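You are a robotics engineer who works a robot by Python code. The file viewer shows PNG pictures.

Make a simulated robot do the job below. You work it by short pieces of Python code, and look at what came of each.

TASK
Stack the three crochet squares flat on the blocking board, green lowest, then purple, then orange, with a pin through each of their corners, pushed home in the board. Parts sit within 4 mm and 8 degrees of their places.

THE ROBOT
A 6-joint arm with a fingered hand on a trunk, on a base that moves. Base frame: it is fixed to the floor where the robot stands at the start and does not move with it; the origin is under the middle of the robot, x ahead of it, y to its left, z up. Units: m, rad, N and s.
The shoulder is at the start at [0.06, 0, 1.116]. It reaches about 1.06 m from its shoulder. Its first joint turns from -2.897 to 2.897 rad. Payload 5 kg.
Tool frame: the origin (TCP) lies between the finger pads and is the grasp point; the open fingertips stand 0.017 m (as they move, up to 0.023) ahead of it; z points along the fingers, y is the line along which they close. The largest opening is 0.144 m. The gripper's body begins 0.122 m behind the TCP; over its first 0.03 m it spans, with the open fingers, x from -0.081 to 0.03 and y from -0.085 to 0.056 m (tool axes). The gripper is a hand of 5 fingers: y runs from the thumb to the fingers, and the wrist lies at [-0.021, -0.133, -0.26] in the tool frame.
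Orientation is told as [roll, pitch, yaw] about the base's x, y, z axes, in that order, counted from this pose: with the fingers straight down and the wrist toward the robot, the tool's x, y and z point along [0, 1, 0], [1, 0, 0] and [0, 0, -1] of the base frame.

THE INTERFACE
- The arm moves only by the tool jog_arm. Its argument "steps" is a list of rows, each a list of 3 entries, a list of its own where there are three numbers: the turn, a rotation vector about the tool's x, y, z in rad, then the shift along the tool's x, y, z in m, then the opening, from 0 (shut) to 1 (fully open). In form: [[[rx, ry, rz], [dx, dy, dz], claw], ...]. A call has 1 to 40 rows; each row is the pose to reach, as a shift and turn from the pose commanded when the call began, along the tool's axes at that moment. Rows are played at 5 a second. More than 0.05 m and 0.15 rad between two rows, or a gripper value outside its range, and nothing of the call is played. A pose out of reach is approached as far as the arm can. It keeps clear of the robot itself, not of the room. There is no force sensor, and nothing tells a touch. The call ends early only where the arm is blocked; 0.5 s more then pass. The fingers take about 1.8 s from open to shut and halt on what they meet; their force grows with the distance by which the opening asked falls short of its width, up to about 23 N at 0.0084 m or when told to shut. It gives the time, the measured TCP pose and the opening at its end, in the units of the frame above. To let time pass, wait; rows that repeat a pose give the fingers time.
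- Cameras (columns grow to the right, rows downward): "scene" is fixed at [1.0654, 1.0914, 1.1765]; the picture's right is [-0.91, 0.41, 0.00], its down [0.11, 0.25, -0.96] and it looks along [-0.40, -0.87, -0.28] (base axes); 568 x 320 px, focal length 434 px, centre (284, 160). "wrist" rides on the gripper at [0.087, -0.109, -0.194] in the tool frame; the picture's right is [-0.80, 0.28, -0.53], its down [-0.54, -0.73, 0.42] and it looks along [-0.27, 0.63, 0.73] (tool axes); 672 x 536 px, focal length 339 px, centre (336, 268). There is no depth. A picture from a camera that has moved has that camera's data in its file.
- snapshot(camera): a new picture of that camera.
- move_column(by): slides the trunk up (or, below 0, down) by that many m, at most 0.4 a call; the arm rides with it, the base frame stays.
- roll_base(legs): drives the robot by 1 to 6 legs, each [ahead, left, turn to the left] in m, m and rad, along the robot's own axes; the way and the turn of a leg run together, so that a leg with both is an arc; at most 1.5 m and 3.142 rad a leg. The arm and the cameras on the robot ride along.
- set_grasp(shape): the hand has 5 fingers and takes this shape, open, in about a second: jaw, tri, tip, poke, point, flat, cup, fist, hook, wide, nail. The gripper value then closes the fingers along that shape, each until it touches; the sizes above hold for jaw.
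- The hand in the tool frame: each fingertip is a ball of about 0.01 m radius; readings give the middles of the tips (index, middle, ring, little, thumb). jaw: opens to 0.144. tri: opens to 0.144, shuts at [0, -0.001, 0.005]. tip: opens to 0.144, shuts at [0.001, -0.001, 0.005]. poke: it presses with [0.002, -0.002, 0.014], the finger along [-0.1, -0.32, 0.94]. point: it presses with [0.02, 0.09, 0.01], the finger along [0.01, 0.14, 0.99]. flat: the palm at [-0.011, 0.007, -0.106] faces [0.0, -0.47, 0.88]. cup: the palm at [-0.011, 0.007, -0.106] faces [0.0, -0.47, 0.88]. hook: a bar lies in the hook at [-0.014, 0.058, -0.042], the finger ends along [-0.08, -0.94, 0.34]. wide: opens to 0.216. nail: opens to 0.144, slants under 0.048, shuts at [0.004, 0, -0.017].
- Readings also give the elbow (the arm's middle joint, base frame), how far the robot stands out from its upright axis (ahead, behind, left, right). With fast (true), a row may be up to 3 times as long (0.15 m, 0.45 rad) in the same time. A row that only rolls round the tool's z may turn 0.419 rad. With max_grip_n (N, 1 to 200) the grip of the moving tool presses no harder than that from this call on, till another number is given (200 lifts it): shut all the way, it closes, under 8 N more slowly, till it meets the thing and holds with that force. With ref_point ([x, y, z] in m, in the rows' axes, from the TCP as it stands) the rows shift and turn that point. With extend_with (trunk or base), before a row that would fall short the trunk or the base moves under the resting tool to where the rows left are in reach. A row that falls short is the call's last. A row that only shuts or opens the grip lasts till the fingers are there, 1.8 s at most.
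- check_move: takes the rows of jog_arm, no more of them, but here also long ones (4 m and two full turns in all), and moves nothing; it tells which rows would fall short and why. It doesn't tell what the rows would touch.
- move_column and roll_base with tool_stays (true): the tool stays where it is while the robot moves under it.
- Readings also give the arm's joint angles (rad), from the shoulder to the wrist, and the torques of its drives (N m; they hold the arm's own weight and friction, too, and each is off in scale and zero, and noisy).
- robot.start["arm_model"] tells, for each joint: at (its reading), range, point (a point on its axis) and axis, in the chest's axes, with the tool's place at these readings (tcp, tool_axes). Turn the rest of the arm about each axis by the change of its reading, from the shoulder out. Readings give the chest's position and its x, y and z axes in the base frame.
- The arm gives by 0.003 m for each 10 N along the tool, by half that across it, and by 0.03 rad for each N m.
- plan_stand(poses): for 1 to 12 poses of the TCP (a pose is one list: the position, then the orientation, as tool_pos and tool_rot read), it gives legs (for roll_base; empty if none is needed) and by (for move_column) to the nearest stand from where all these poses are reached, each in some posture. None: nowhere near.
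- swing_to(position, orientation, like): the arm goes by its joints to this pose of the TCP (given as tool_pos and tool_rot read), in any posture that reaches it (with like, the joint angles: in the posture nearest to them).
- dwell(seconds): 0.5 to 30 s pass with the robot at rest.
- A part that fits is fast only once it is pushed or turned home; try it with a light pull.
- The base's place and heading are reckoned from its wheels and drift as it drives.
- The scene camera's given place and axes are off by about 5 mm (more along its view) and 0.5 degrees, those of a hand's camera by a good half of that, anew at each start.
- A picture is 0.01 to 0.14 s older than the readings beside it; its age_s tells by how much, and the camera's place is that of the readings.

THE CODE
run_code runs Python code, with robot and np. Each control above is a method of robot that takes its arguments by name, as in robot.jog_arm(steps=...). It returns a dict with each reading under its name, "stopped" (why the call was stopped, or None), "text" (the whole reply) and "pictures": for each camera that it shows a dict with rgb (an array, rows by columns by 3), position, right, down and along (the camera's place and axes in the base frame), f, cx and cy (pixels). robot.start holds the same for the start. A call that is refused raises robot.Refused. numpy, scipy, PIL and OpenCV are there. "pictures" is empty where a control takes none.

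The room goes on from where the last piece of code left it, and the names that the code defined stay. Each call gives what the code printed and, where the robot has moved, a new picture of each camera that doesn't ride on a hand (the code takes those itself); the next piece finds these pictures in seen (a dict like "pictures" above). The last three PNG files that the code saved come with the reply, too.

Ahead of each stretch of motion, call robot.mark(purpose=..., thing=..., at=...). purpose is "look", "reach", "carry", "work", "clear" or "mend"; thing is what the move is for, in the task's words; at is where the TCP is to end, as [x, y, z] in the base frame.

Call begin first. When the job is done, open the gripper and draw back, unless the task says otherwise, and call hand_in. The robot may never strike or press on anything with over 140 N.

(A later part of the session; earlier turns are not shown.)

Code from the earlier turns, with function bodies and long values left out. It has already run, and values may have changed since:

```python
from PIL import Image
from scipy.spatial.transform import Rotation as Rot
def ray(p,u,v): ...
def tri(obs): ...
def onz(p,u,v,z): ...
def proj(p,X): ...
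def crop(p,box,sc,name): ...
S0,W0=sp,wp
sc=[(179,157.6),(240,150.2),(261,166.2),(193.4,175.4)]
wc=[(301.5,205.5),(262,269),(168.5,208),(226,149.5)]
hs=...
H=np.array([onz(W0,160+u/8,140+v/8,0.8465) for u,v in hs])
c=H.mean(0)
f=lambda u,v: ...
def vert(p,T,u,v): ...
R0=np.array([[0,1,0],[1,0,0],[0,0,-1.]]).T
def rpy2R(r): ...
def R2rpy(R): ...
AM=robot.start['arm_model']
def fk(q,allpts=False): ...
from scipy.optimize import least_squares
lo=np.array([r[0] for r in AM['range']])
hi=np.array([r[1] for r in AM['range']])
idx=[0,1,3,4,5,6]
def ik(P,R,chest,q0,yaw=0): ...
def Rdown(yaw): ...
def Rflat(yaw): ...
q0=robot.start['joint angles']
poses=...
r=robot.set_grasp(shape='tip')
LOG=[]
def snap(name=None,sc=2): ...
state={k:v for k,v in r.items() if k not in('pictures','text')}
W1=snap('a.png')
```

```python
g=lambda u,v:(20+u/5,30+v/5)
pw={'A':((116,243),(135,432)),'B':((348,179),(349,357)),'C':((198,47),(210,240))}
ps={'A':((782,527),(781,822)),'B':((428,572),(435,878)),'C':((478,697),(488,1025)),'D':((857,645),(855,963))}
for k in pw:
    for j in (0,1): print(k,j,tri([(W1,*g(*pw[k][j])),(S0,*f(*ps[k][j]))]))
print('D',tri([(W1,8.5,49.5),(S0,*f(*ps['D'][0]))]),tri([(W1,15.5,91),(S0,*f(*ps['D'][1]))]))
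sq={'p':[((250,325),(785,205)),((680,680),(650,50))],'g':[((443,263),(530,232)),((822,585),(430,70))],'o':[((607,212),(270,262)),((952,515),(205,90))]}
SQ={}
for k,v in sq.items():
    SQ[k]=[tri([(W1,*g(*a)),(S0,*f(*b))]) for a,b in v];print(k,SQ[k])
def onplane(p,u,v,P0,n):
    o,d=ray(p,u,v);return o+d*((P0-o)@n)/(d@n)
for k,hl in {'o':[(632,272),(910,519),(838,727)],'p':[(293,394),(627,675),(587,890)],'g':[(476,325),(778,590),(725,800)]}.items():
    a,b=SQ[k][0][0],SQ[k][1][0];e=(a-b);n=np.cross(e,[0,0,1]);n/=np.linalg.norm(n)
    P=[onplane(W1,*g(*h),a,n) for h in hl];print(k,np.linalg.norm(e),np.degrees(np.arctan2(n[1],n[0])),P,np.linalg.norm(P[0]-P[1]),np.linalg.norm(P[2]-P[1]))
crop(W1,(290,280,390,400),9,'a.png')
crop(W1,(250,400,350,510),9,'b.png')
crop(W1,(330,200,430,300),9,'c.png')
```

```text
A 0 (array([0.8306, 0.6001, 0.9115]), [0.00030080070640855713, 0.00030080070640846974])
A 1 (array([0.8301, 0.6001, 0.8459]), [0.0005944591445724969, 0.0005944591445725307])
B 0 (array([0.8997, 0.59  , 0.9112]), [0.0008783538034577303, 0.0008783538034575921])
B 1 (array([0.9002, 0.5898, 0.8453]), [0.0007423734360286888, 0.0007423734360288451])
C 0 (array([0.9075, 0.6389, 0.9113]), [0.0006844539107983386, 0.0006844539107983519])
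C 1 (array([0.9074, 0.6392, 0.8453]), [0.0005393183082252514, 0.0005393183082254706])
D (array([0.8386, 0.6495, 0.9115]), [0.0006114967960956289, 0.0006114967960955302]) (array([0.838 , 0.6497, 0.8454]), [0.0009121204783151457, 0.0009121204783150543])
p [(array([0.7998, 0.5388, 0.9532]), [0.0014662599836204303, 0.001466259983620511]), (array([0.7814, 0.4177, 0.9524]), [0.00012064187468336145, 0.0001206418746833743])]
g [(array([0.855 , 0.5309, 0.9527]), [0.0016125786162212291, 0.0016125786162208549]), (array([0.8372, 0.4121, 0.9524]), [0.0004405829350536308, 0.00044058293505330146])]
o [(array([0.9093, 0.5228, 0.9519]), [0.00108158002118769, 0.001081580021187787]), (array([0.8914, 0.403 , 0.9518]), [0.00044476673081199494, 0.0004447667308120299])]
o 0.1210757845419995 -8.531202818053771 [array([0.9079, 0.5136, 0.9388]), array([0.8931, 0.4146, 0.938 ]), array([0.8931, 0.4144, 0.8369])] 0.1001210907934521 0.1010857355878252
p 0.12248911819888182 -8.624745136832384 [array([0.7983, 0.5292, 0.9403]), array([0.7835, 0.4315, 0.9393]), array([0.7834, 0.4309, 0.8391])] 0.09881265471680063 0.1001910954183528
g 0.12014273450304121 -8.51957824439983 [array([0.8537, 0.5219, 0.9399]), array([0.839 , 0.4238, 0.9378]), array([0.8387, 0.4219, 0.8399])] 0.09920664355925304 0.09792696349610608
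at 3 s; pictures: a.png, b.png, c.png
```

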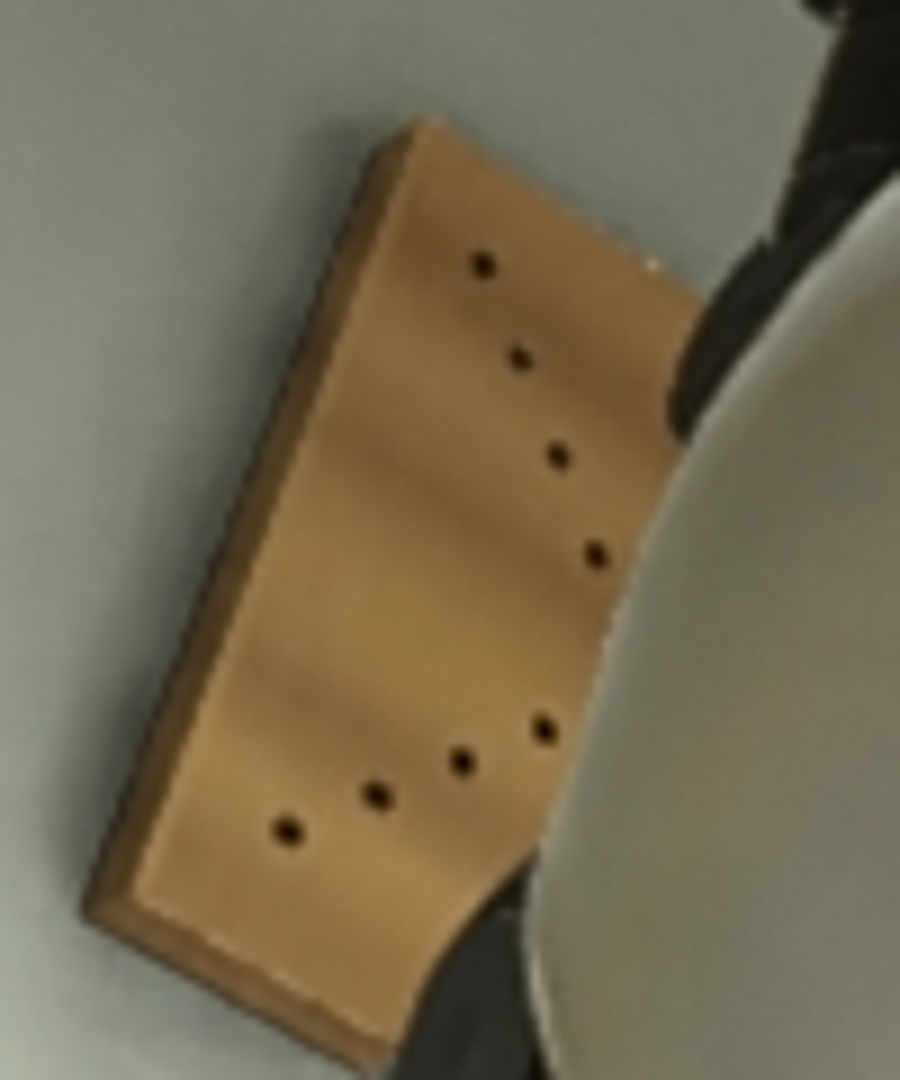

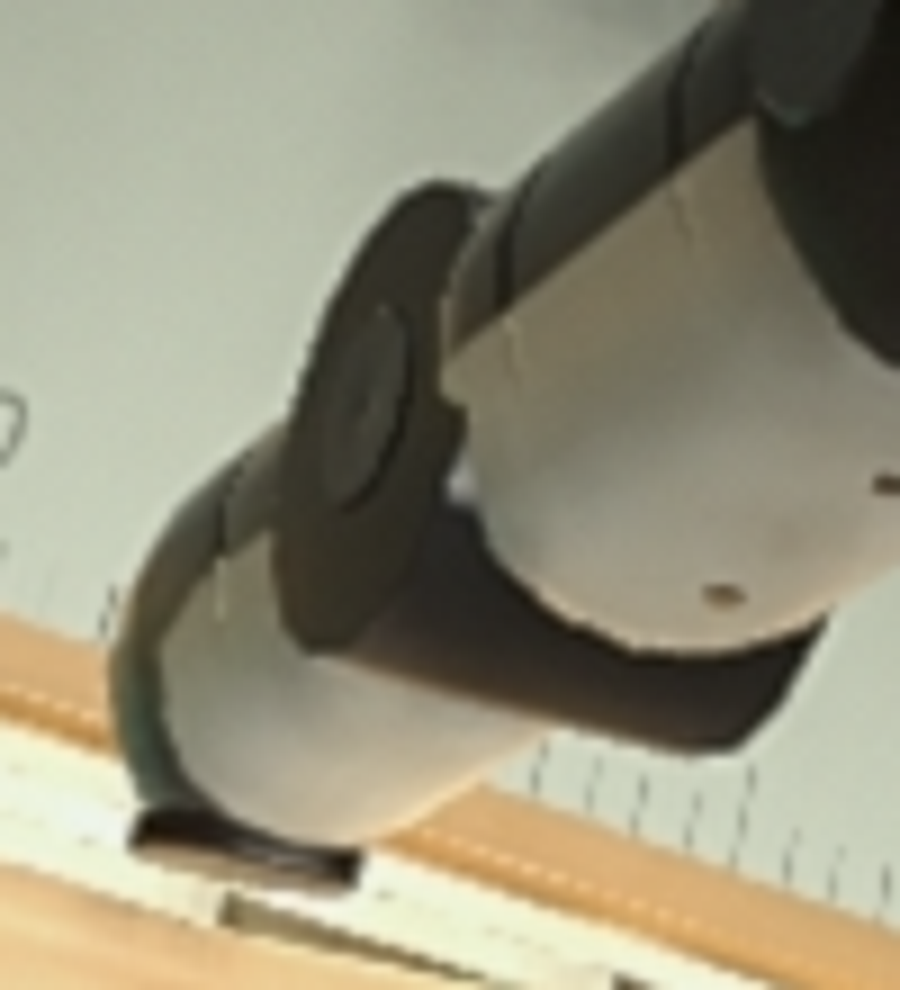

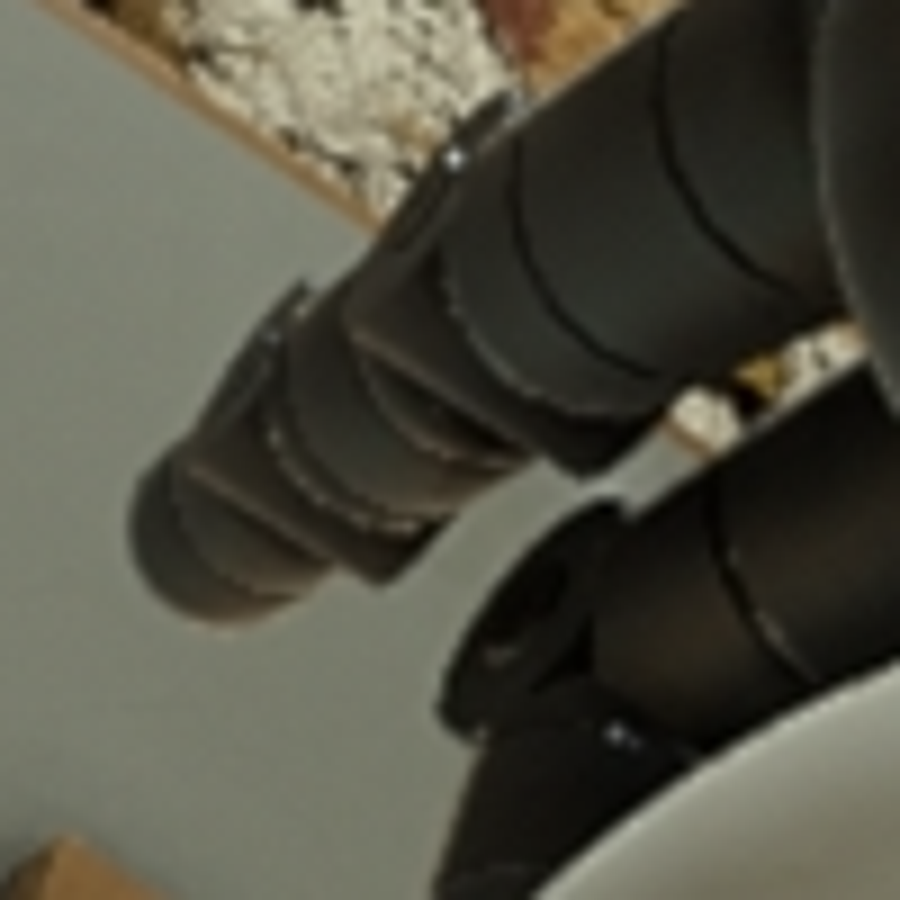

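```python
import cv2,warnings
warnings.filterwarnings('ignore')
from scipy.spatial.transform import Slerp
def toolpose(st): return np.array(st['tool_pos']),rpy2R(st['tool_rot'])
P,R=toolpose(W1['state'])
CAMP=R.T@(W1['position']-P);CAMR=R.T@np.array([W1['right'],W1['down'],W1['along']]).T
print(CAMP,CAMR)
def overlay(p,box,sc,name,pts=(),circ=(),lines=()):
    im=np.array(Image.fromarray(p['rgb']).crop(box).resize(((box[2]-box[0])*sc,(box[3]-box[1])*sc),Image.BICUBIC))
    t=lambda uv:(int(round((uv[0]-box[0])*sc)),int(round((uv[1]-box[1])*sc)))
    for X in pts: cv2.drawMarker(im,t(proj(p,X)),(255,0,0),cv2.MARKER_CROSS,10,1)
    for X,rad in circ:
        d=np.linalg.norm(X-p['position']);a=(X-p['position'])/d;e1=np.cross(a,[0.3,0.2,1]);e1/=np.linalg.norm(e1);e2=np.cross(a,e1)
        cv2.polylines(im,[np.array([t(proj(p,X+rad*(np.cos(h)*e1+np.sin(h)*e2))) for h in np.linspace(0,6.283,40)])],True,(0,255,0),1)
    for L in lines: cv2.polylines(im,[np.array([t(proj(p,X)) for X in L])],False,(0,255,255),1)
    Image.fromarray(im).save(name)
tips=[P+R@np.array(t) for t in W1['state']['fingertips']]
overlay(W1,(250,400,350,510),9,'a.png',circ=[(t,0.01) for t in tips])
overlay(W1,(330,220,430,340),9,'b.png',circ=[(t,0.01) for t in tips])
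Pc=np.array([0.591,0.194,1.1428]);Rc=rpy2R([-0.001,0,0]);Gc=1.0
def path(wps,rad=0.05):
    pts=[np.array(w,float) for w in wps];out=[pts[0]]
    for i in range(1,len(pts)-1):
        a,b,c=pts[i-1],pts[i],pts[i+1]
        r_=rad[i-1] if np.ndim(rad) else rad
        la,lc=np.linalg.norm(a-b),np.linalg.norm(c-b)
        r1=min(r_,la*(0.98 if i==1 else .5));r2=min(r_,lc*(0.98 if i==len(pts)-2 else .5))
        p0=b+(a-b)/la*r1;p2=b+(c-b)/lc*r2
        for t in np.linspace(0,1,20): out.append((1-t)**2*p0+2*t*(1-t)*b+t*t*p2)
    out.append(pts[-1]);out=np.array(out)
    s=np.r_[0,np.cumsum(np.linalg.norm(np.diff(out,axis=0),axis=1))]
    return (lambda u:np.array([np.interp(u*s[-1],s,out[:,k]) for k in range(3)])),s[-1]
def sm(x):
    x=np.clip(x,0,1);return x*x*(3-2*x)
def plan(wps,R=None,g=None,vmax=0.042,rad=0.05,rwin=(0,1),gwin=(0,1),n=None,ramp=3):
    R=Rc if R is None else R;g=Gc if g is None else g
    fn,L=path([Pc]+list(wps),rad);rv=Rot.from_matrix(Rc.T@R).as_rotvec()
    N=n or 1
    while True:
        w=np.minimum(1,np.minimum(np.arange(1,N+1),np.arange(N,0,-1))/(ramp+1.));u=np.cumsum(w)/w.sum()
        fr=sm((u-rwin[0])/(rwin[1]-rwin[0]))*0.5+0.5*np.clip((u-rwin[0])/(rwin[1]-rwin[0]),0,1)
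        if n or (np.diff(np.r_[0,u]).max()*L<=vmax and np.diff(np.r_[0,fr]).max()*np.linalg.norm(rv)<=0.14): break
        N+=1
    return [(fn(ui),Rc@Rot.from_rotvec(rv*fi).as_matrix(),Gc+(g-Gc)*float(np.clip((ui-gwin[0])/(gwin[1]-gwin[0]),0,1))) for ui,fi in zip(u,fr)]
def rows(poses): return [[Rot.from_matrix(Rc.T@R).as_rotvec().tolist(),(Rc.T@(P-Pc)).tolist(),float(g)] for P,R,g in poses]
def play(poses,**kw):
    global Pc,Rc,Gc,state
    for i in range(0,len(poses),40):
        ch=poses[i:i+40]
        r=robot.jog_arm(steps=rows(ch),**kw)
        state={k:v for k,v in r.items() if k not in('pictures','text')}
        Pc,Rc,Gc=np.array(ch[-1][0]),ch[-1][1],ch[-1][2]
        P,R=toolpose(state)
        print('t',r['clock'],'cmd',Pc,'meas-cmd mm',((P-Pc)*1e3).round(1),'rot mrad',(Rot.from_matrix(R@Rc.T).as_rotvec()*1e3).round(1),'grip',r['grip_width'],'stop',r['stopped'])
        print('  q',r['joint angles'],'tau',r['joint torques'],'tips',r['fingertips'][0],r['fingertips'][4])
        if r['stopped']: print(r['text']);break
    return r
PIN={'A':np.array([0.8304,0.6001]),'B':np.array([0.8999,0.5899]),'C':np.array([0.9075,0.639]),'D':np.array([0.8383,0.6496])}
ch=np.array(state['chest position'])
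for yaw in (0.3,0.52,0.7):
  print(yaw)
  for n,p in list(PIN.items())+[('h',[0.812,-0.056]),('h',[0.712,-0.056]),('h',[0.712,0.044]),('h',[0.812,0.044]),('mid',[0.77,0.3])]:
    print(n,*ik(np.r_[p,0.9 if n!='mid' else 1.04],Rdown(yaw),ch,q0))
hs1=[(483,265),(520,358),(558,455),(596,554),(288,831),(378,796),(462,762),(544,730)]
for i,(u,v) in enumerate(hs1): print(tri([(W1,290+u/9,280+v/9),(W0,160+hs[i][0]/8,140+hs[i][1]/8)]))
```

```text
[ 0.0863 -0.1093 -0.1932] [[-0.7947 -0.5443 -0.2687]
 [ 0.2845 -0.725   0.6273]
 [-0.5363  0.4219  0.731 ]]
0.3
A [-0.4186  0.5519  0.      1.7218 -0.3777  0.2732  0.327 ] 3.742355744237571e-11
B [-0.3577  0.6986  0.      1.4749 -0.2039  0.3758  0.0545] 2.36922966548299e-12
C [-0.4251  0.7672  0.      1.3565 -0.3147  0.4433  0.1758] 1.4549939403234652e-11
D [-0.4904  0.6199  0.      1.6087 -0.485   0.3447  0.4479] 8.875745521376223e-10
h [ 0.7194  0.7921  0.      1.3127  0.5155  0.9637 -1.7533] 3.5457598193112196e-10
h [ 0.8331  0.6075  0.      1.6291  0.6103  0.9374 -1.9658] 2.135785974906126e-09
h [ 0.7012  0.4483  0.      1.8889  0.7654  0.7713 -1.9458] 1.8581573722375975e-10
h [ 0.5918  0.6325  0.      1.5871  0.6513  0.779  -1.7152] 1.7124409281382138e-08
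mid [ 0.1629  0.1046  0.      1.9661  0.3831  0.6315 -1.0199] 7.256409724732906e-10
0.52
A [-0.3664  0.564   0.      1.7019  0.3032  0.2923 -0.5624] 8.059319985545706e-10
B [-0.3112  0.7165  0.      1.4442  0.2476  0.4244 -0.6082] 7.50742825131372e-09
C [-0.3798  0.7808  0.      1.3327  0.1037  0.458  -0.4317] 3.5880807604048002e-09
D [-0.4401  0.6273  0.      1.5962  0.0947  0.3214 -0.3139] 1.550844538609622e-11
h [ 0.7316  0.8779  0.      1.1616  0.4124  1.1894 -1.9538] 7.679905546222988e-09
h [ 0.8413  0.6793  0.      1.5077  0.483   1.1393 -2.1406] 1.4588609856992083e-08
h [ 0.7175  0.5118  0.      1.787   0.6293  0.9628 -2.1096] 6.582089732179748e-09
h [ 0.611   0.7008  0.      1.4709  0.551   0.9878 -1.9136] 4.2742771717735454e-14
mid [ 0.2094  0.1579  0.      1.9009  0.4711  0.8034 -1.3873] 2.846002680303835e-09
0.7
A [-0.3273  0.5872  0.      1.6633  0.5798  0.4098 -1.0586] 2.1185243128338827e-12
B [-0.2769  0.7459  0.      1.3934  0.4409  0.5424 -1.0117] 3.6255465114815424e-08
C [-0.3456  0.8082  0.      1.2849  0.3287  0.5548 -0.8526] 7.011754640652742e-13
D [-0.4016  0.6475  0.      1.562   0.4314  0.4098 -0.8519] 1.568003980319441e-09
h [ 0.734   0.9609  0.      1.0133  0.3104  1.3845 -2.1121] 1.0167355499665771e-11
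h [ 0.8398  0.7424  0.      1.3991  0.3723  1.3049 -2.2829] 5.847146438746314e-12
h [ 0.7211  0.5674  0.      1.6959  0.5149  1.1168 -2.2405] 1.9938540627963746e-14
h [ 0.6181  0.7642  0.      1.3613  0.4536  1.1614 -2.0649] 4.921623964962786e-10
mid [ 0.2368  0.211   0.      1.8334  0.4697  0.9579 -1.6231] 4.926605754058145e-09
(array([0.8263, 0.0573, 0.8484]), [0.00036412007919397175, 0.00036412007919395977])
(array([0.8118, 0.0426, 0.8481]), [0.0004951307662243353, 0.0004951307662244174])
(array([0.7967, 0.0279, 0.8484]), [0.0004338930599042421, 0.00043389305990428024])
(array([0.7814, 0.0132, 0.8486]), [0.00047925423305972774, 0.0004792542330597564])
(array([0.6978, 0.0584, 0.8488]), [0.00043354851986742923, 0.00043354851986744593])
(array([0.7124, 0.0434, 0.8489]), [0.0003203886659189062, 0.00032038866591889014])
(array([0.7271, 0.0286, 0.8488]), [0.0002825046815715833, 0.0002825046815716107])
(array([0.7417, 0.0136, 0.8488]), [0.0002966166597576634, 0.0002966166597575205])
at 3 s; pictures: a.png, b.png
```

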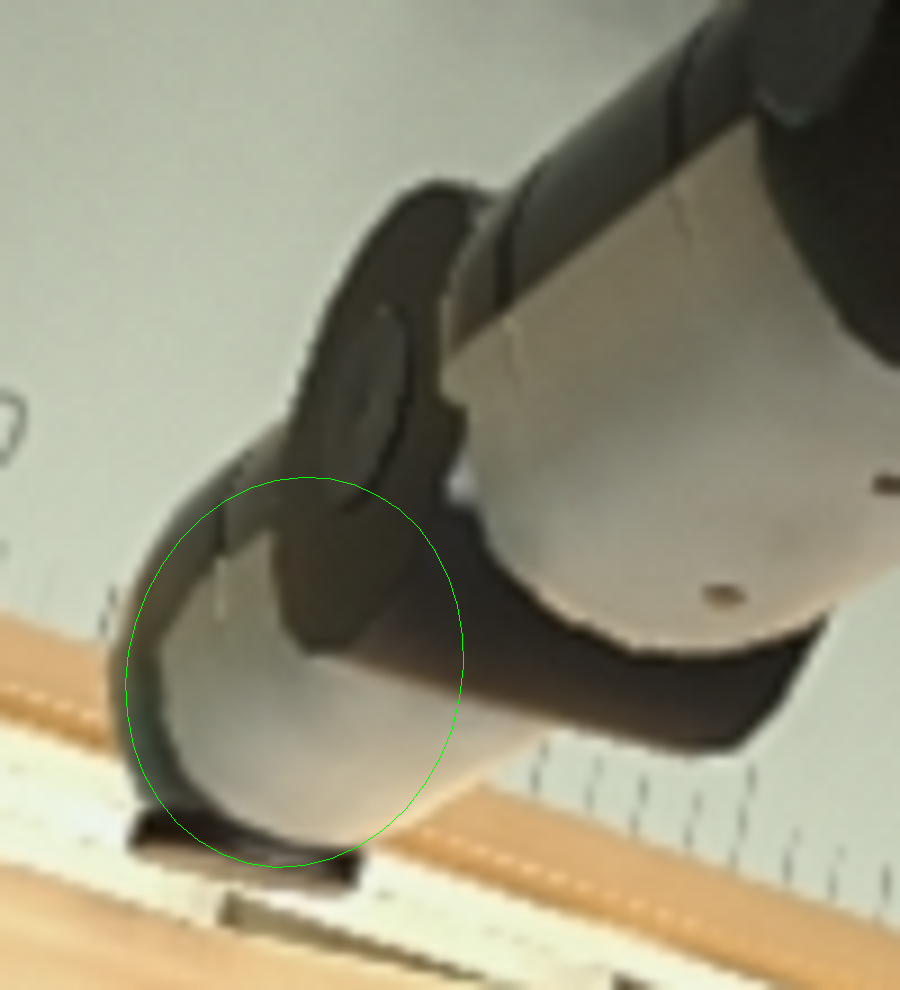

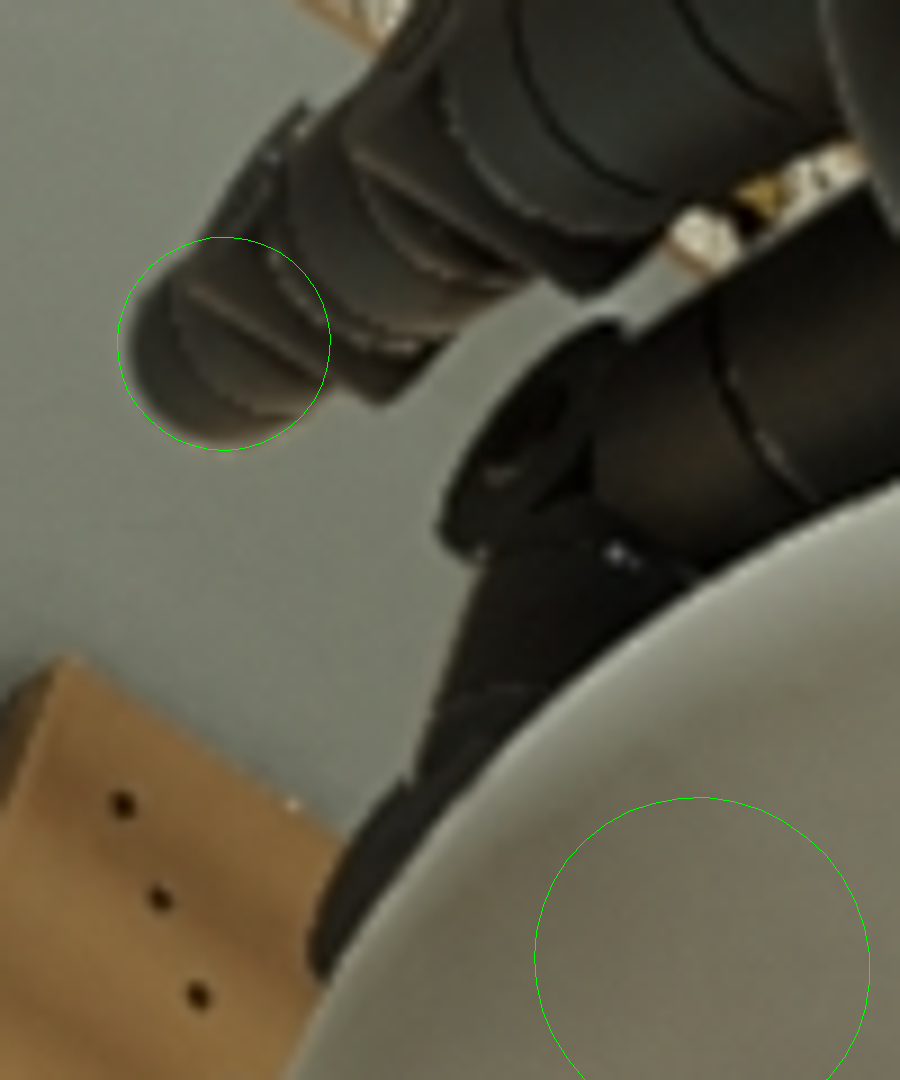

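```python
YP=0.6;RP=Rdown(YP)
A=PIN['A']
ps_=plan([np.r_[A+[-0.005,0.0],1.05],np.r_[A,0.94]],R=RP,g=0.25,rad=0.09,rwin=(0,0.8),gwin=(0,0.7))
print(len(ps_),robot.check_move(steps=rows(ps_))['text'])
robot.mark(purpose='reach',thing='first pin',at=[A[0],A[1],0.94])
play(ps_)
W2=snap('a.png')
P,R=toolpose(state);tips=[P+R@np.array(t) for t in state['fingertips']]
overlay(W2,(200,190,420,400),5,'b.png',pts=[np.r_[v,z] for v in PIN.values() for z in (0.8455,0.9115)],circ=[(tips[i],0.01) for i in (0,4)])
```

```text
17 every row is in reach
fingertips at the last pose, as now bent (base frame): [[0.897, 0.647, 0.935], [0.834, 0.587, 1.006], [0.842, 0.566, 1.017], [0.85, 0.551, 1.027], [0.762, 0.553, 0.936]]
t 9.7 cmd [0.8304 0.6001 0.94  ] meas-cmd mm [-0.2 -0.5 -2.4] rot mrad [0.8 4.2 3. ] grip 0.0358 stop None
  q [-0.342, 0.511, 0.0, 1.676, 0.346, 0.417, -0.738] tau [-1.44, -28.57, 0.53, -19.19, 0.61, -1.41, -0.22] tips [0.0003, 0.0283, 0.0062] [0.0006, -0.0296, 0.0036]
at 10 s; pictures: scene, a.png, b.png
```

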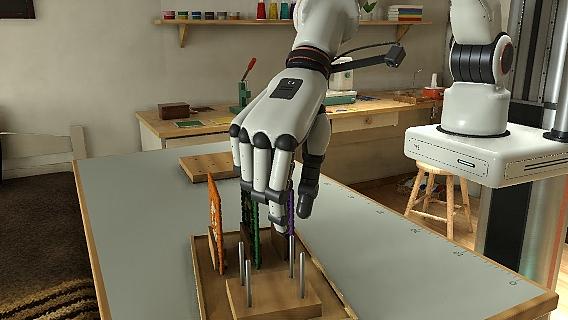

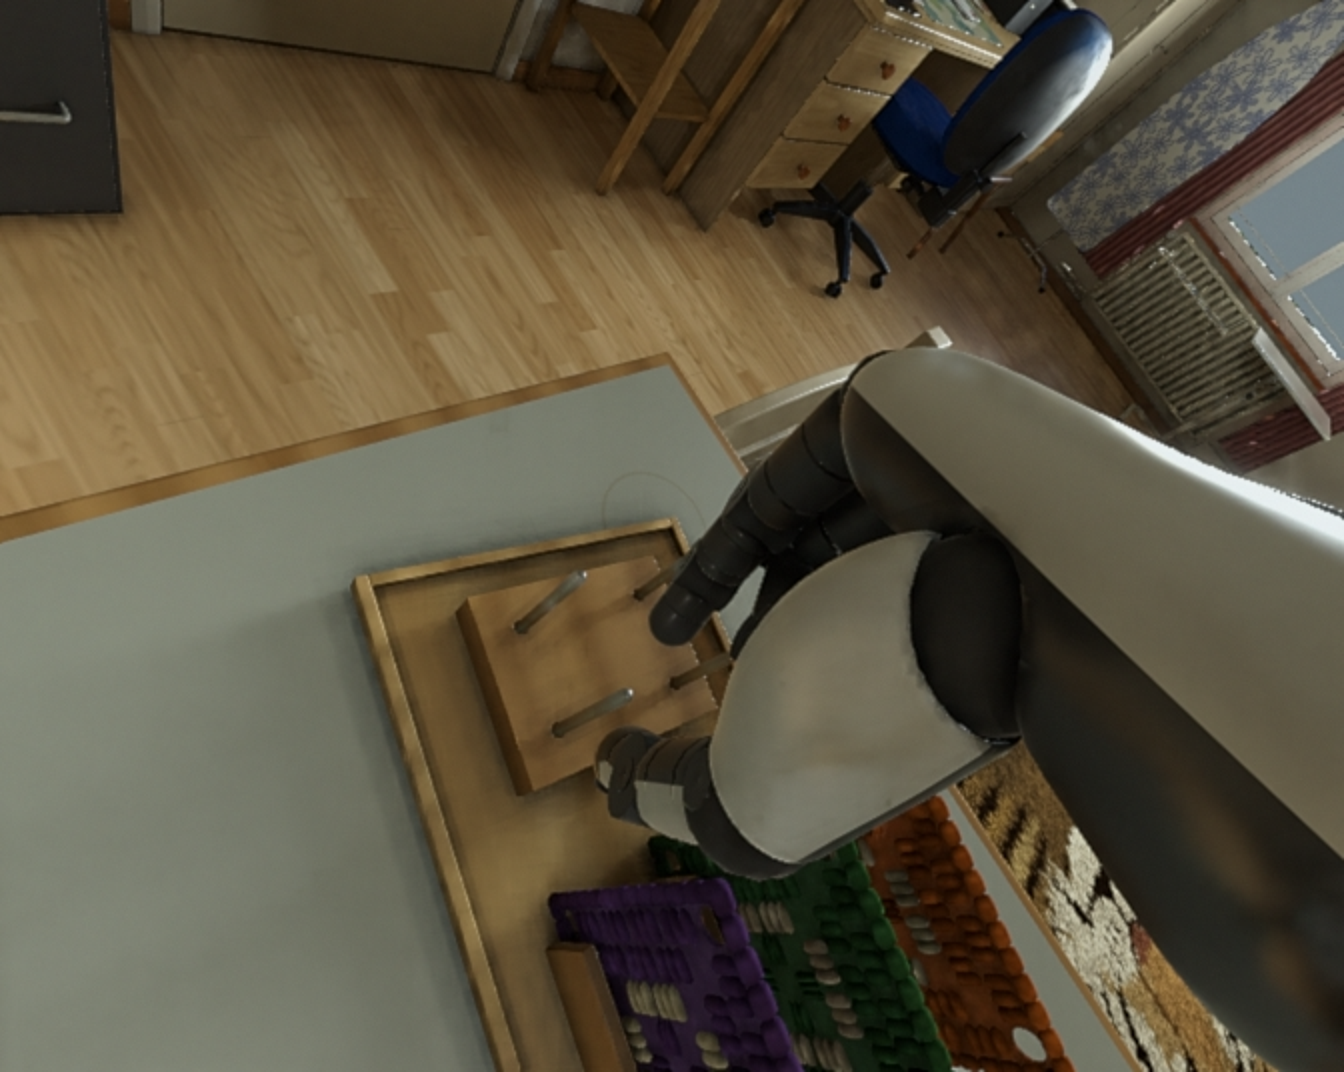

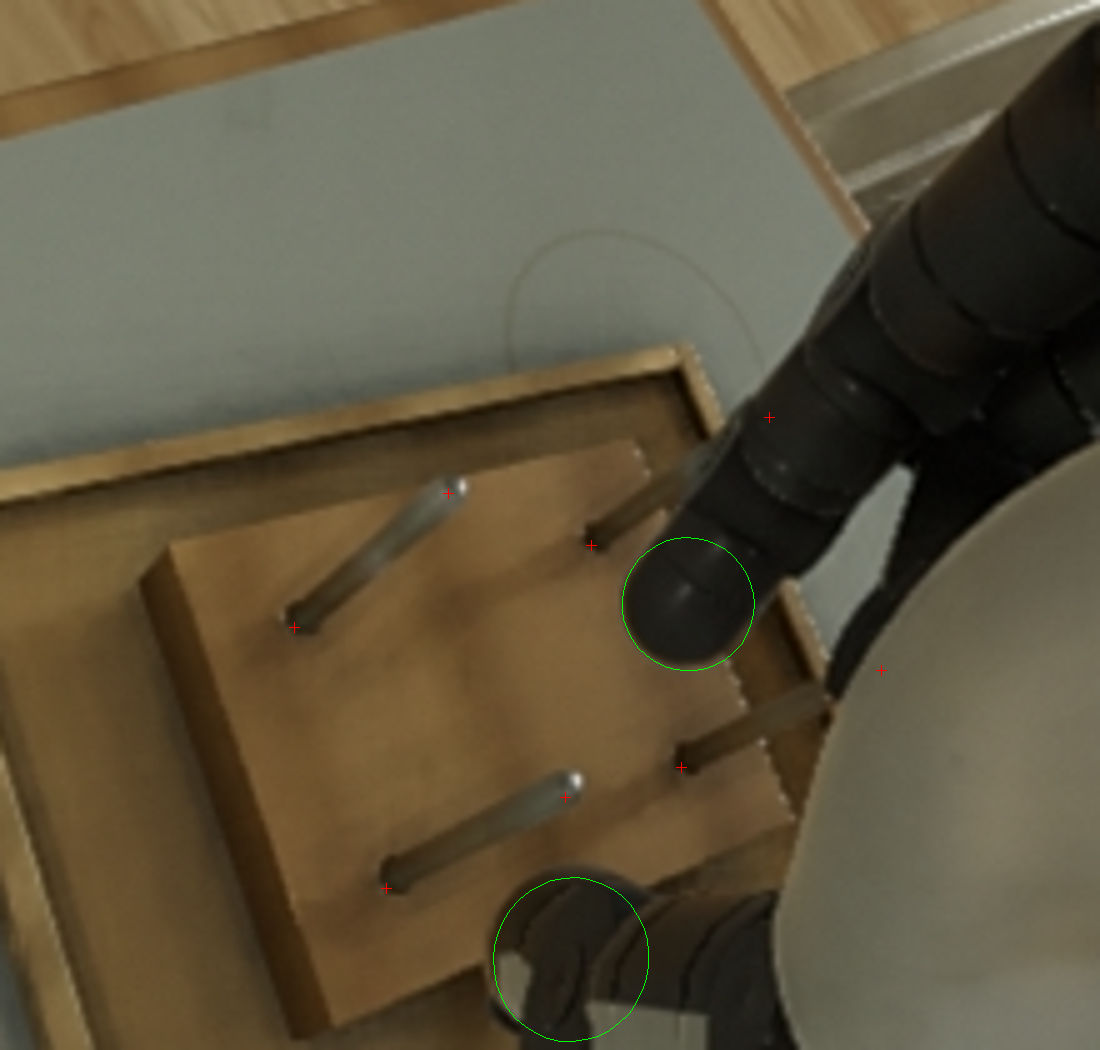

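```python
crop(W2,(245,275,365,380),10,'a.png')
crop(W1,(0,30,110,130),11,'b.png')
crop(W2,(265,400,545,536),5,'c.png')
```

```text
at 10 s; pictures: a.png, b.png, c.png
```

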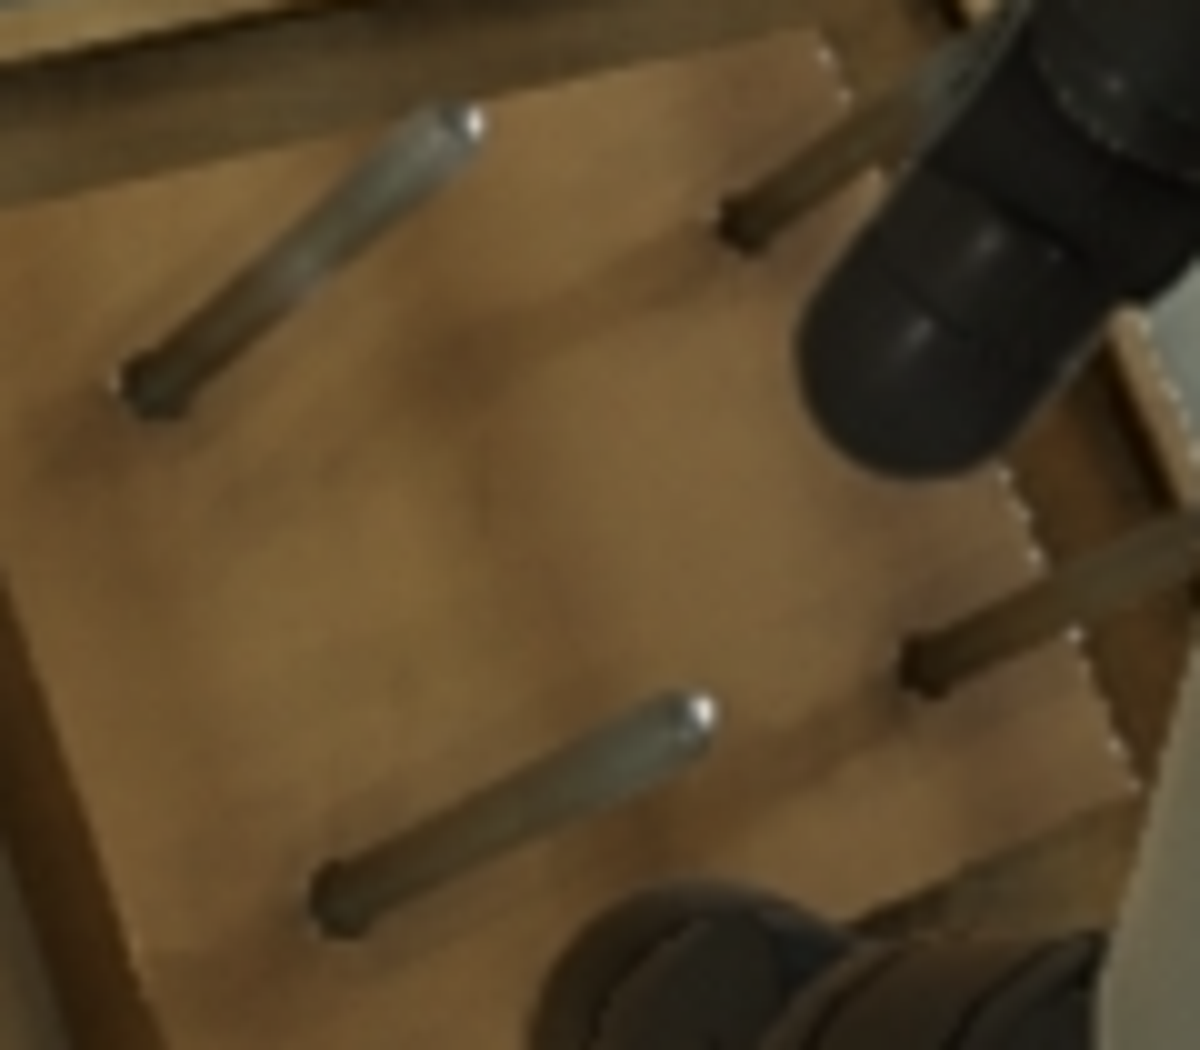

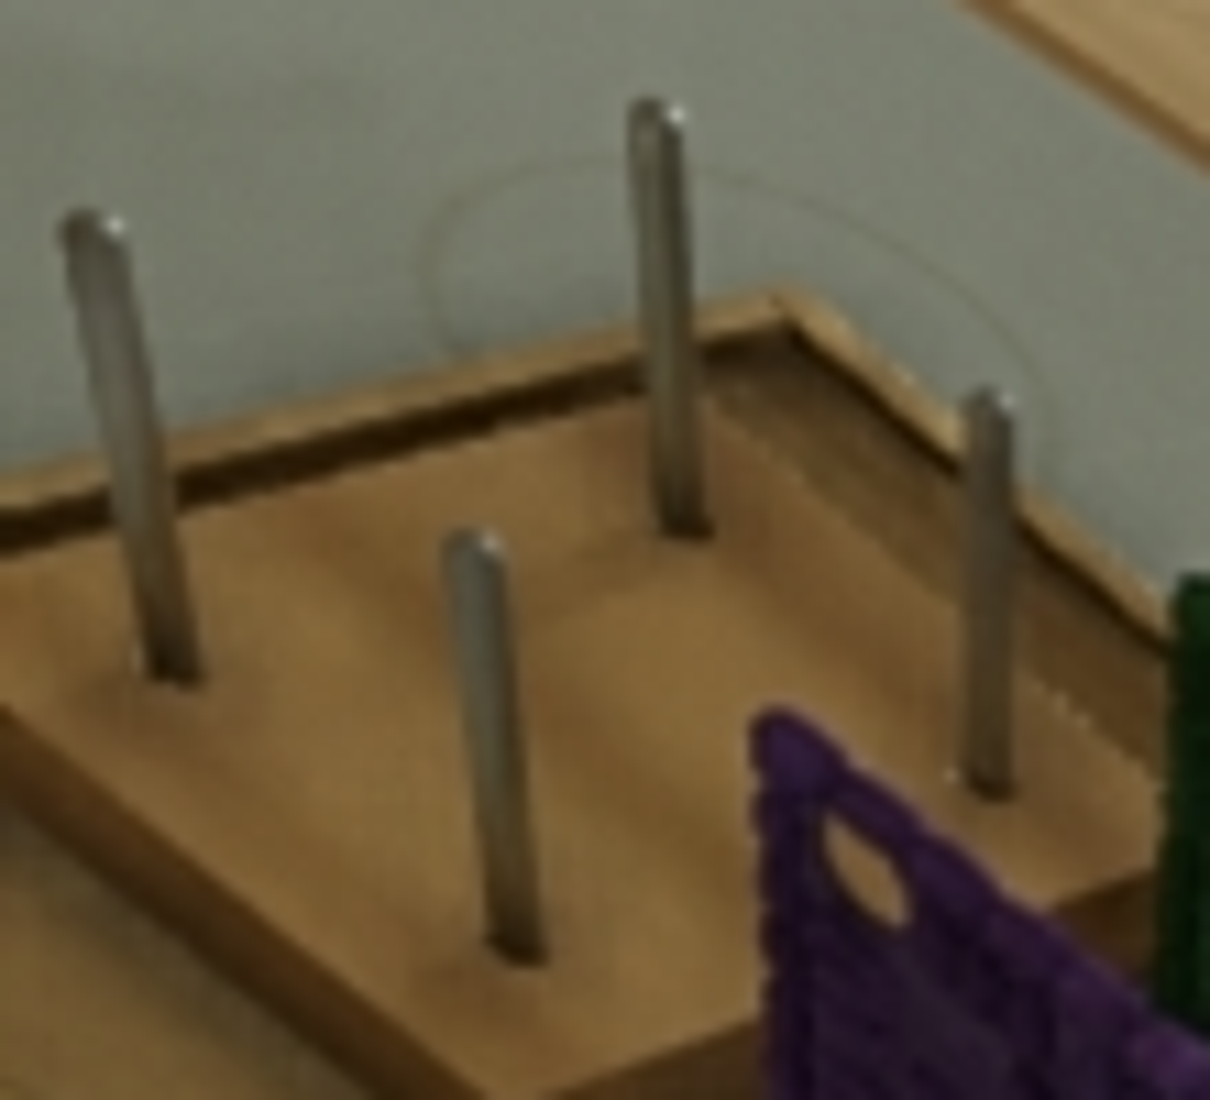

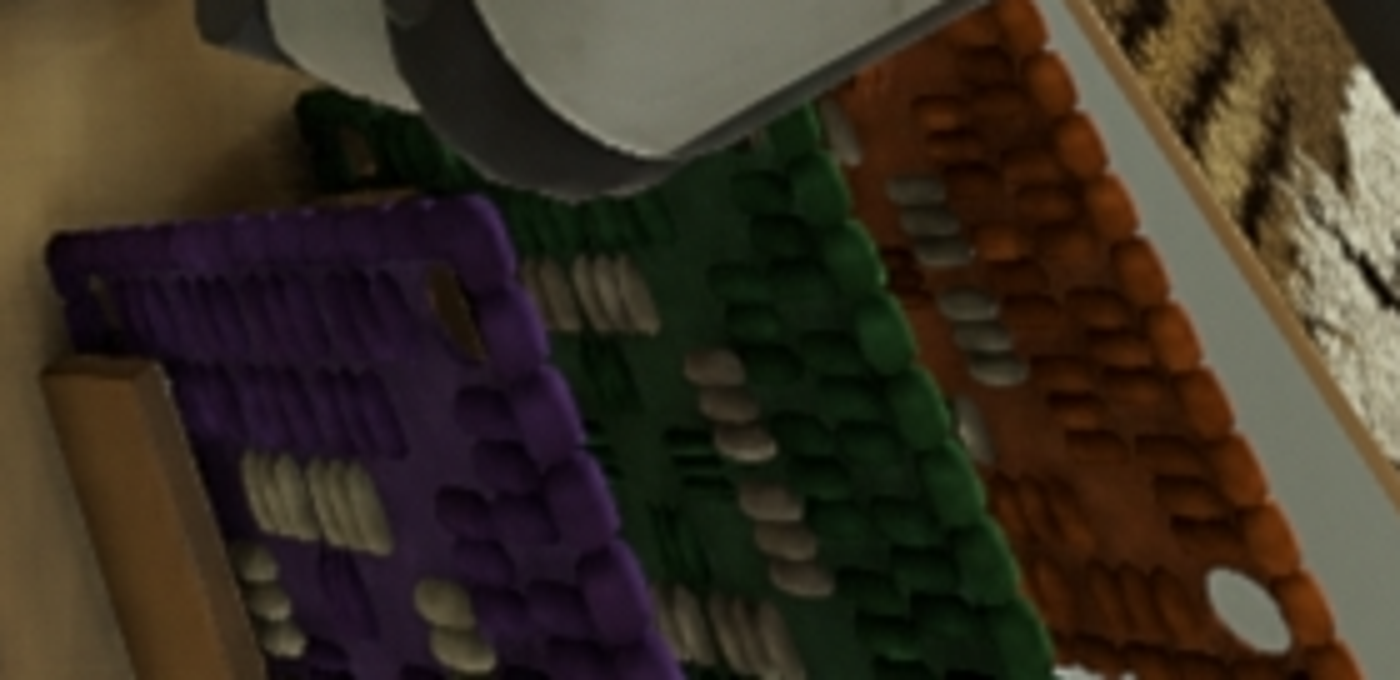

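```python
def blob(p,uv,r=4):
    g_=p['rgb'].astype(float)[:,:,0];u,v=uv
    for it in range(3):
        u0,v0=int(round(u)),int(round(v));sub=g_[v0-r-2:v0+r+2,u0-r-2:u0+r+2]
        yy,xx=np.mgrid[v0-r-2:v0+r+2,u0-r-2:u0+r+2]+.5;d=np.hypot(xx-u,yy-v)
        bg=np.median(sub[(d>r)&(d<r+2)]);w=np.clip(bg*0.85-sub,0,None)*(d<=r)
        u,v=(w*xx).sum()/w.sum(),(w*yy).sum()/w.sum()
    return u,v
OBS=[]  # view, name, u, v, sigma
VIEWS={'S':S0,'W0':W0,'W1':W1,'W2':W2}
W0['state']=robot.start
HN=[(sx,sy,d) for sx,sy in ((1,1),(-1,1),(1,-1),(-1,-1)) for d in (.065,.05,.035,.02)]
for i,(u,v) in enumerate(hs): OBS.append(('W0',HN[i],*blob(W0,(160+u/8,140+v/8),3),.25))
for i,(u,v) in enumerate(hs1): OBS.append(('W1',HN[i],*blob(W1,(290+u/9,280+v/9),3),.25))
for i,(a,b) in enumerate(zip(sc,wc)):
    OBS+= [('S','bc%d'%i,*a,.7)]
for i,uv in enumerate([(1137,520),(843,1022),(80,530),(530,72)]): OBS.append(('W0','bc%d'%i,160+uv[0]/8,140+uv[1]/8,.6))
OBS+=[('W1','bc3',290+425/9,280+117/9,.6),('W1','bc2',290+135/9,280+897/9,.6)]
for n,uv in {'Ab':(345,900),'At':(686,722),'Db':(157,385),'Dt':(453,132),'Cb':(745,222),'Bb':(928,668)}.items(): OBS.append(('W2',n,245+uv[0]/10,275+uv[1]/10,.5))
for n,uv in {'Ab':(516,948),'At':(472,545),'Db':(172,668),'Dt':(92,225),'Cb':(686,524),'Ct':(657,112),'Bb':(988,783),'Bt':(989,402)}.items(): OBS.append(('W1',n,uv[0]/11,30+uv[1]/11,.5))
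for k,v in ps.items(): OBS+=[('S',k+'t',*f(v[0][0],v[0][1]+4),.6),('S',k+'b',*f(v[1][0],v[1][1]-3),.6)]
OBS+=[('W2','oh1',265+1248/5,400+610/5,.4),('W1','oh1',*g(910,519),.4),('W2','ph0',265+457/5,400+310/5,.6),('W1','ph0',868/11,30+868/11,.6)]
def camfrom(p,x_he,dp):
    # true camera = given camera with hand-eye correction (camera axes) and a per-view world correction about the TCP
    Rw=np.array([p['right'],p['down'],p['along']]).T;U,_,Vt=np.linalg.svd(Rw);Rw=U@Vt
    pos=p['position']+Rw@x_he[:3];Rw=Rw@Rot.from_rotvec(x_he[3:6]).as_matrix()
    c=np.array(p['state']['tool_pos']) if 'state' in p else pos
    D=Rot.from_rotvec(dp[3:]).as_matrix();pos=c+D@(pos-c)+dp[:3];Rw=D@Rw
    q=dict(p);q.update(position=pos,right=Rw[:,0],down=Rw[:,1],along=Rw[:,2]);return q
def holepos(B,h): return np.array([B[0],B[1],B[2]])+Rot.from_euler('z',B[3]).apply([h[0]*h[2],h[1]*h[2],0])
def BA(verbose=True):
    global HE,BRD,PTS,CV,DP
    vn=list(VIEWS);names=sorted({o[1] for o in OBS if isinstance(o[1],str)})
    X0=[tri([(VIEWS[o[0]],o[2],o[3]) for o in OBS if o[1]==n])[0] for n in names]
    x0=np.r_[np.zeros(6),[0.762,-0.006,0.847,-0.012],np.zeros(6*len(vn)),np.ravel(X0)]
    def unpack(x):
        he=x[:6];B=x[6:10];dp=x[10:10+6*len(vn)].reshape(-1,6);X=x[10+6*len(vn):].reshape(-1,3)
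        cv={v:camfrom(VIEWS[v],he if v!='S' else np.zeros(6),dp[i]) for i,v in enumerate(vn)}
        return he,B,dp,dict(zip(names,X)),cv
    def res(x):
        he,B,dp,X,cv=unpack(x);r=[]
        for v,n,u,w,s in OBS: r+=list((proj(cv[v],X[n] if isinstance(n,str) else holepos(B,n))-[u,w])/s)
        r+=list(he[:3]/0.003)+list(he[3:]/0.005)
        for i,v in enumerate(vn):
            sg=[.006]*3+[.009]*3 if v=='S' else ([.004,.004,.0006,.001,.001,.005] if v=='W0' else [.0006]*3+[.001]*3)
            r+=list(dp[i]/sg)
        for k in 'ABCD': r+=list((X[k+'t']-X[k+'b'])[:2]/0.0007)+[(X[k+'b'][2]-X['Ab'][2])/0.0002,(X[k+'t'][2]-X['At'][2])/0.0002]
        for i in range(4): r.append((X['bc%d'%i][2]-B[2])/0.0003)
        return np.array(r)
    s=least_squares(res,x0,x_scale=1e-3,loss='soft_l1',f_scale=2)
    HE,BRD,DP,PTS,CV=unpack(s.x)
    if verbose:
        sd=np.sqrt(np.diag(np.linalg.inv(s.jac.T@s.jac)))
        print('rms',np.sqrt(np.mean(s.fun**2)),'HE',HE,'+-',sd[:6],'\nBRD',BRD,sd[6:10])
        for v,d in zip(vn,DP): print(v,d)
        for n,X in PTS.items(): print(n,X)
BA()
P,R=toolpose(state)
c2=camfrom(W2,HE,np.zeros(6))
for n in ('At','Ab'): print(n,'rel cmd',RP.T@(PTS[n]-Pc),'rel meas',R.T@(PTS[n]-P-DP[3][:3]))
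overlay(c2,(245,275,365,410),8,'a.png',pts=[PTS[k+j] for k in 'ABCD' for j in 'tb'],circ=[(tips[i],0.01) for i in (0,4)])
```

```text
rms 0.2998445854688444 HE [-0.0003 -0.0008 -0.0002 -0.0019  0.0024  0.003 ] +- [0.0024 0.0023 0.0025 0.003  0.0025 0.0025] 
BRD [ 0.7646 -0.0108  0.8434 -0.0132] [0.003  0.0026 0.0032 0.004 ]
S [ 0.0014  0.0035 -0.0012 -0.0014 -0.0052  0.0023]
W0 [-0.0017 -0.0039  0.0001 -0.0002  0.      0.0016]
W1 [ 0.0001  0.     -0.0001  0.0002 -0.0002 -0.0002]
W2 [-0.0001  0.      0.     -0.      0.0002 -0.    ]
Ab [0.8343 0.6013 0.8439]
At [0.8341 0.6013 0.9082]
Bb [0.904  0.5903 0.8438]
Bt [0.9037 0.5904 0.9082]
Cb [0.9117 0.64   0.8439]
Ct [0.9116 0.6398 0.9082]
Db [0.8421 0.6509 0.8439]
Dt [0.8419 0.6507 0.9082]
bc0 [ 0.8538 -0.1008  0.8434]
bc1 [ 0.6743 -0.0985  0.8434]
bc2 [0.6762 0.0793 0.8434]
bc3 [0.8553 0.0774 0.8435]
oh1 [0.8959 0.4138 0.9372]
ph0 [0.8026 0.5301 0.9375]
At rel cmd [-0.0011  0.0038  0.0318] rel meas [-0.001   0.0044  0.0294]
Ab rel cmd [-0.0012  0.0038  0.0961] rel meas [-0.0013  0.0046  0.0937]
at 10 s; pictures: a.png
```

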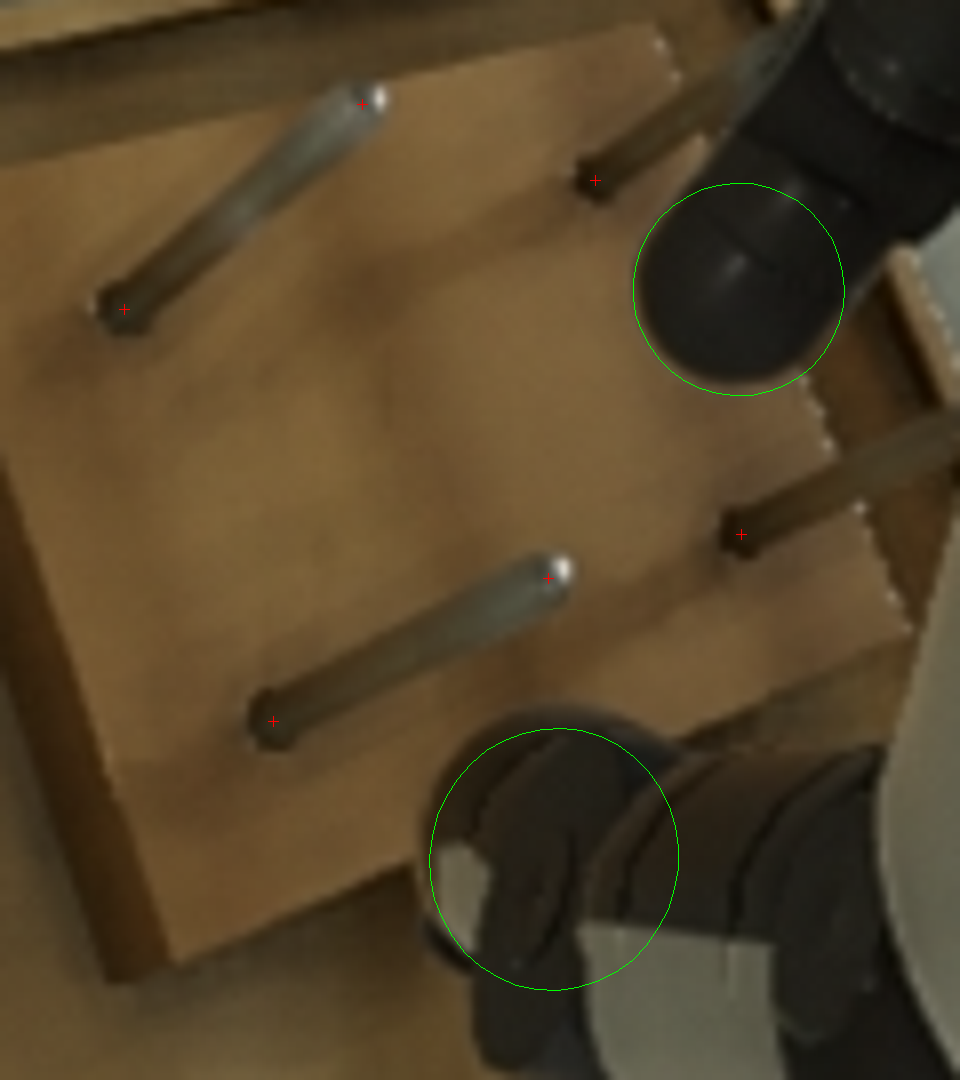

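```python
A=PTS['At'][:2].copy()
robot.mark(purpose='reach',thing='first pin',at=[A[0],A[1],0.902])
ps_=plan([np.r_[A,0.92],np.r_[A,0.902]],g=0.15,vmax=0.014,rad=0.01,ramp=1)
ps_+=[(ps_[-1][0],RP,0.0)]
play(ps_)
W3=snap()
def cam(p): return camfrom(p,HE,np.zeros(6))
P,R=toolpose(state);tips=[P+R@np.array(t) for t in state['fingertips']]
overlay(cam(W3),(245,260,385,410),7,'a.png',pts=[PTS[k+j] for k in 'ABCD' for j in 'tb'],circ=[(tips[i],0.01) for i in (0,4)])
S3=robot.snapshot(camera='scene')['pictures']['scene'];crop(S3,(200,150,340,320),6,'b.png')
```

```text
t 12.6 cmd [0.8341 0.6013 0.902 ] meas-cmd mm [ 0.9  0.1 -1.1] rot mrad [-0.   3.6 -0. ] grip 0.0031 stop None
  q [-0.342, 0.579, 0.0, 1.67, 0.45, 0.353, -0.813] tau [-1.08, -29.49, 1.16, -19.29, 0.47, -1.36, -0.13] tips [0.0025, 0.0026, 0.0029] [-0.001, -0.009, 0.002]
at 13 s; pictures: scene, a.png, b.png
```

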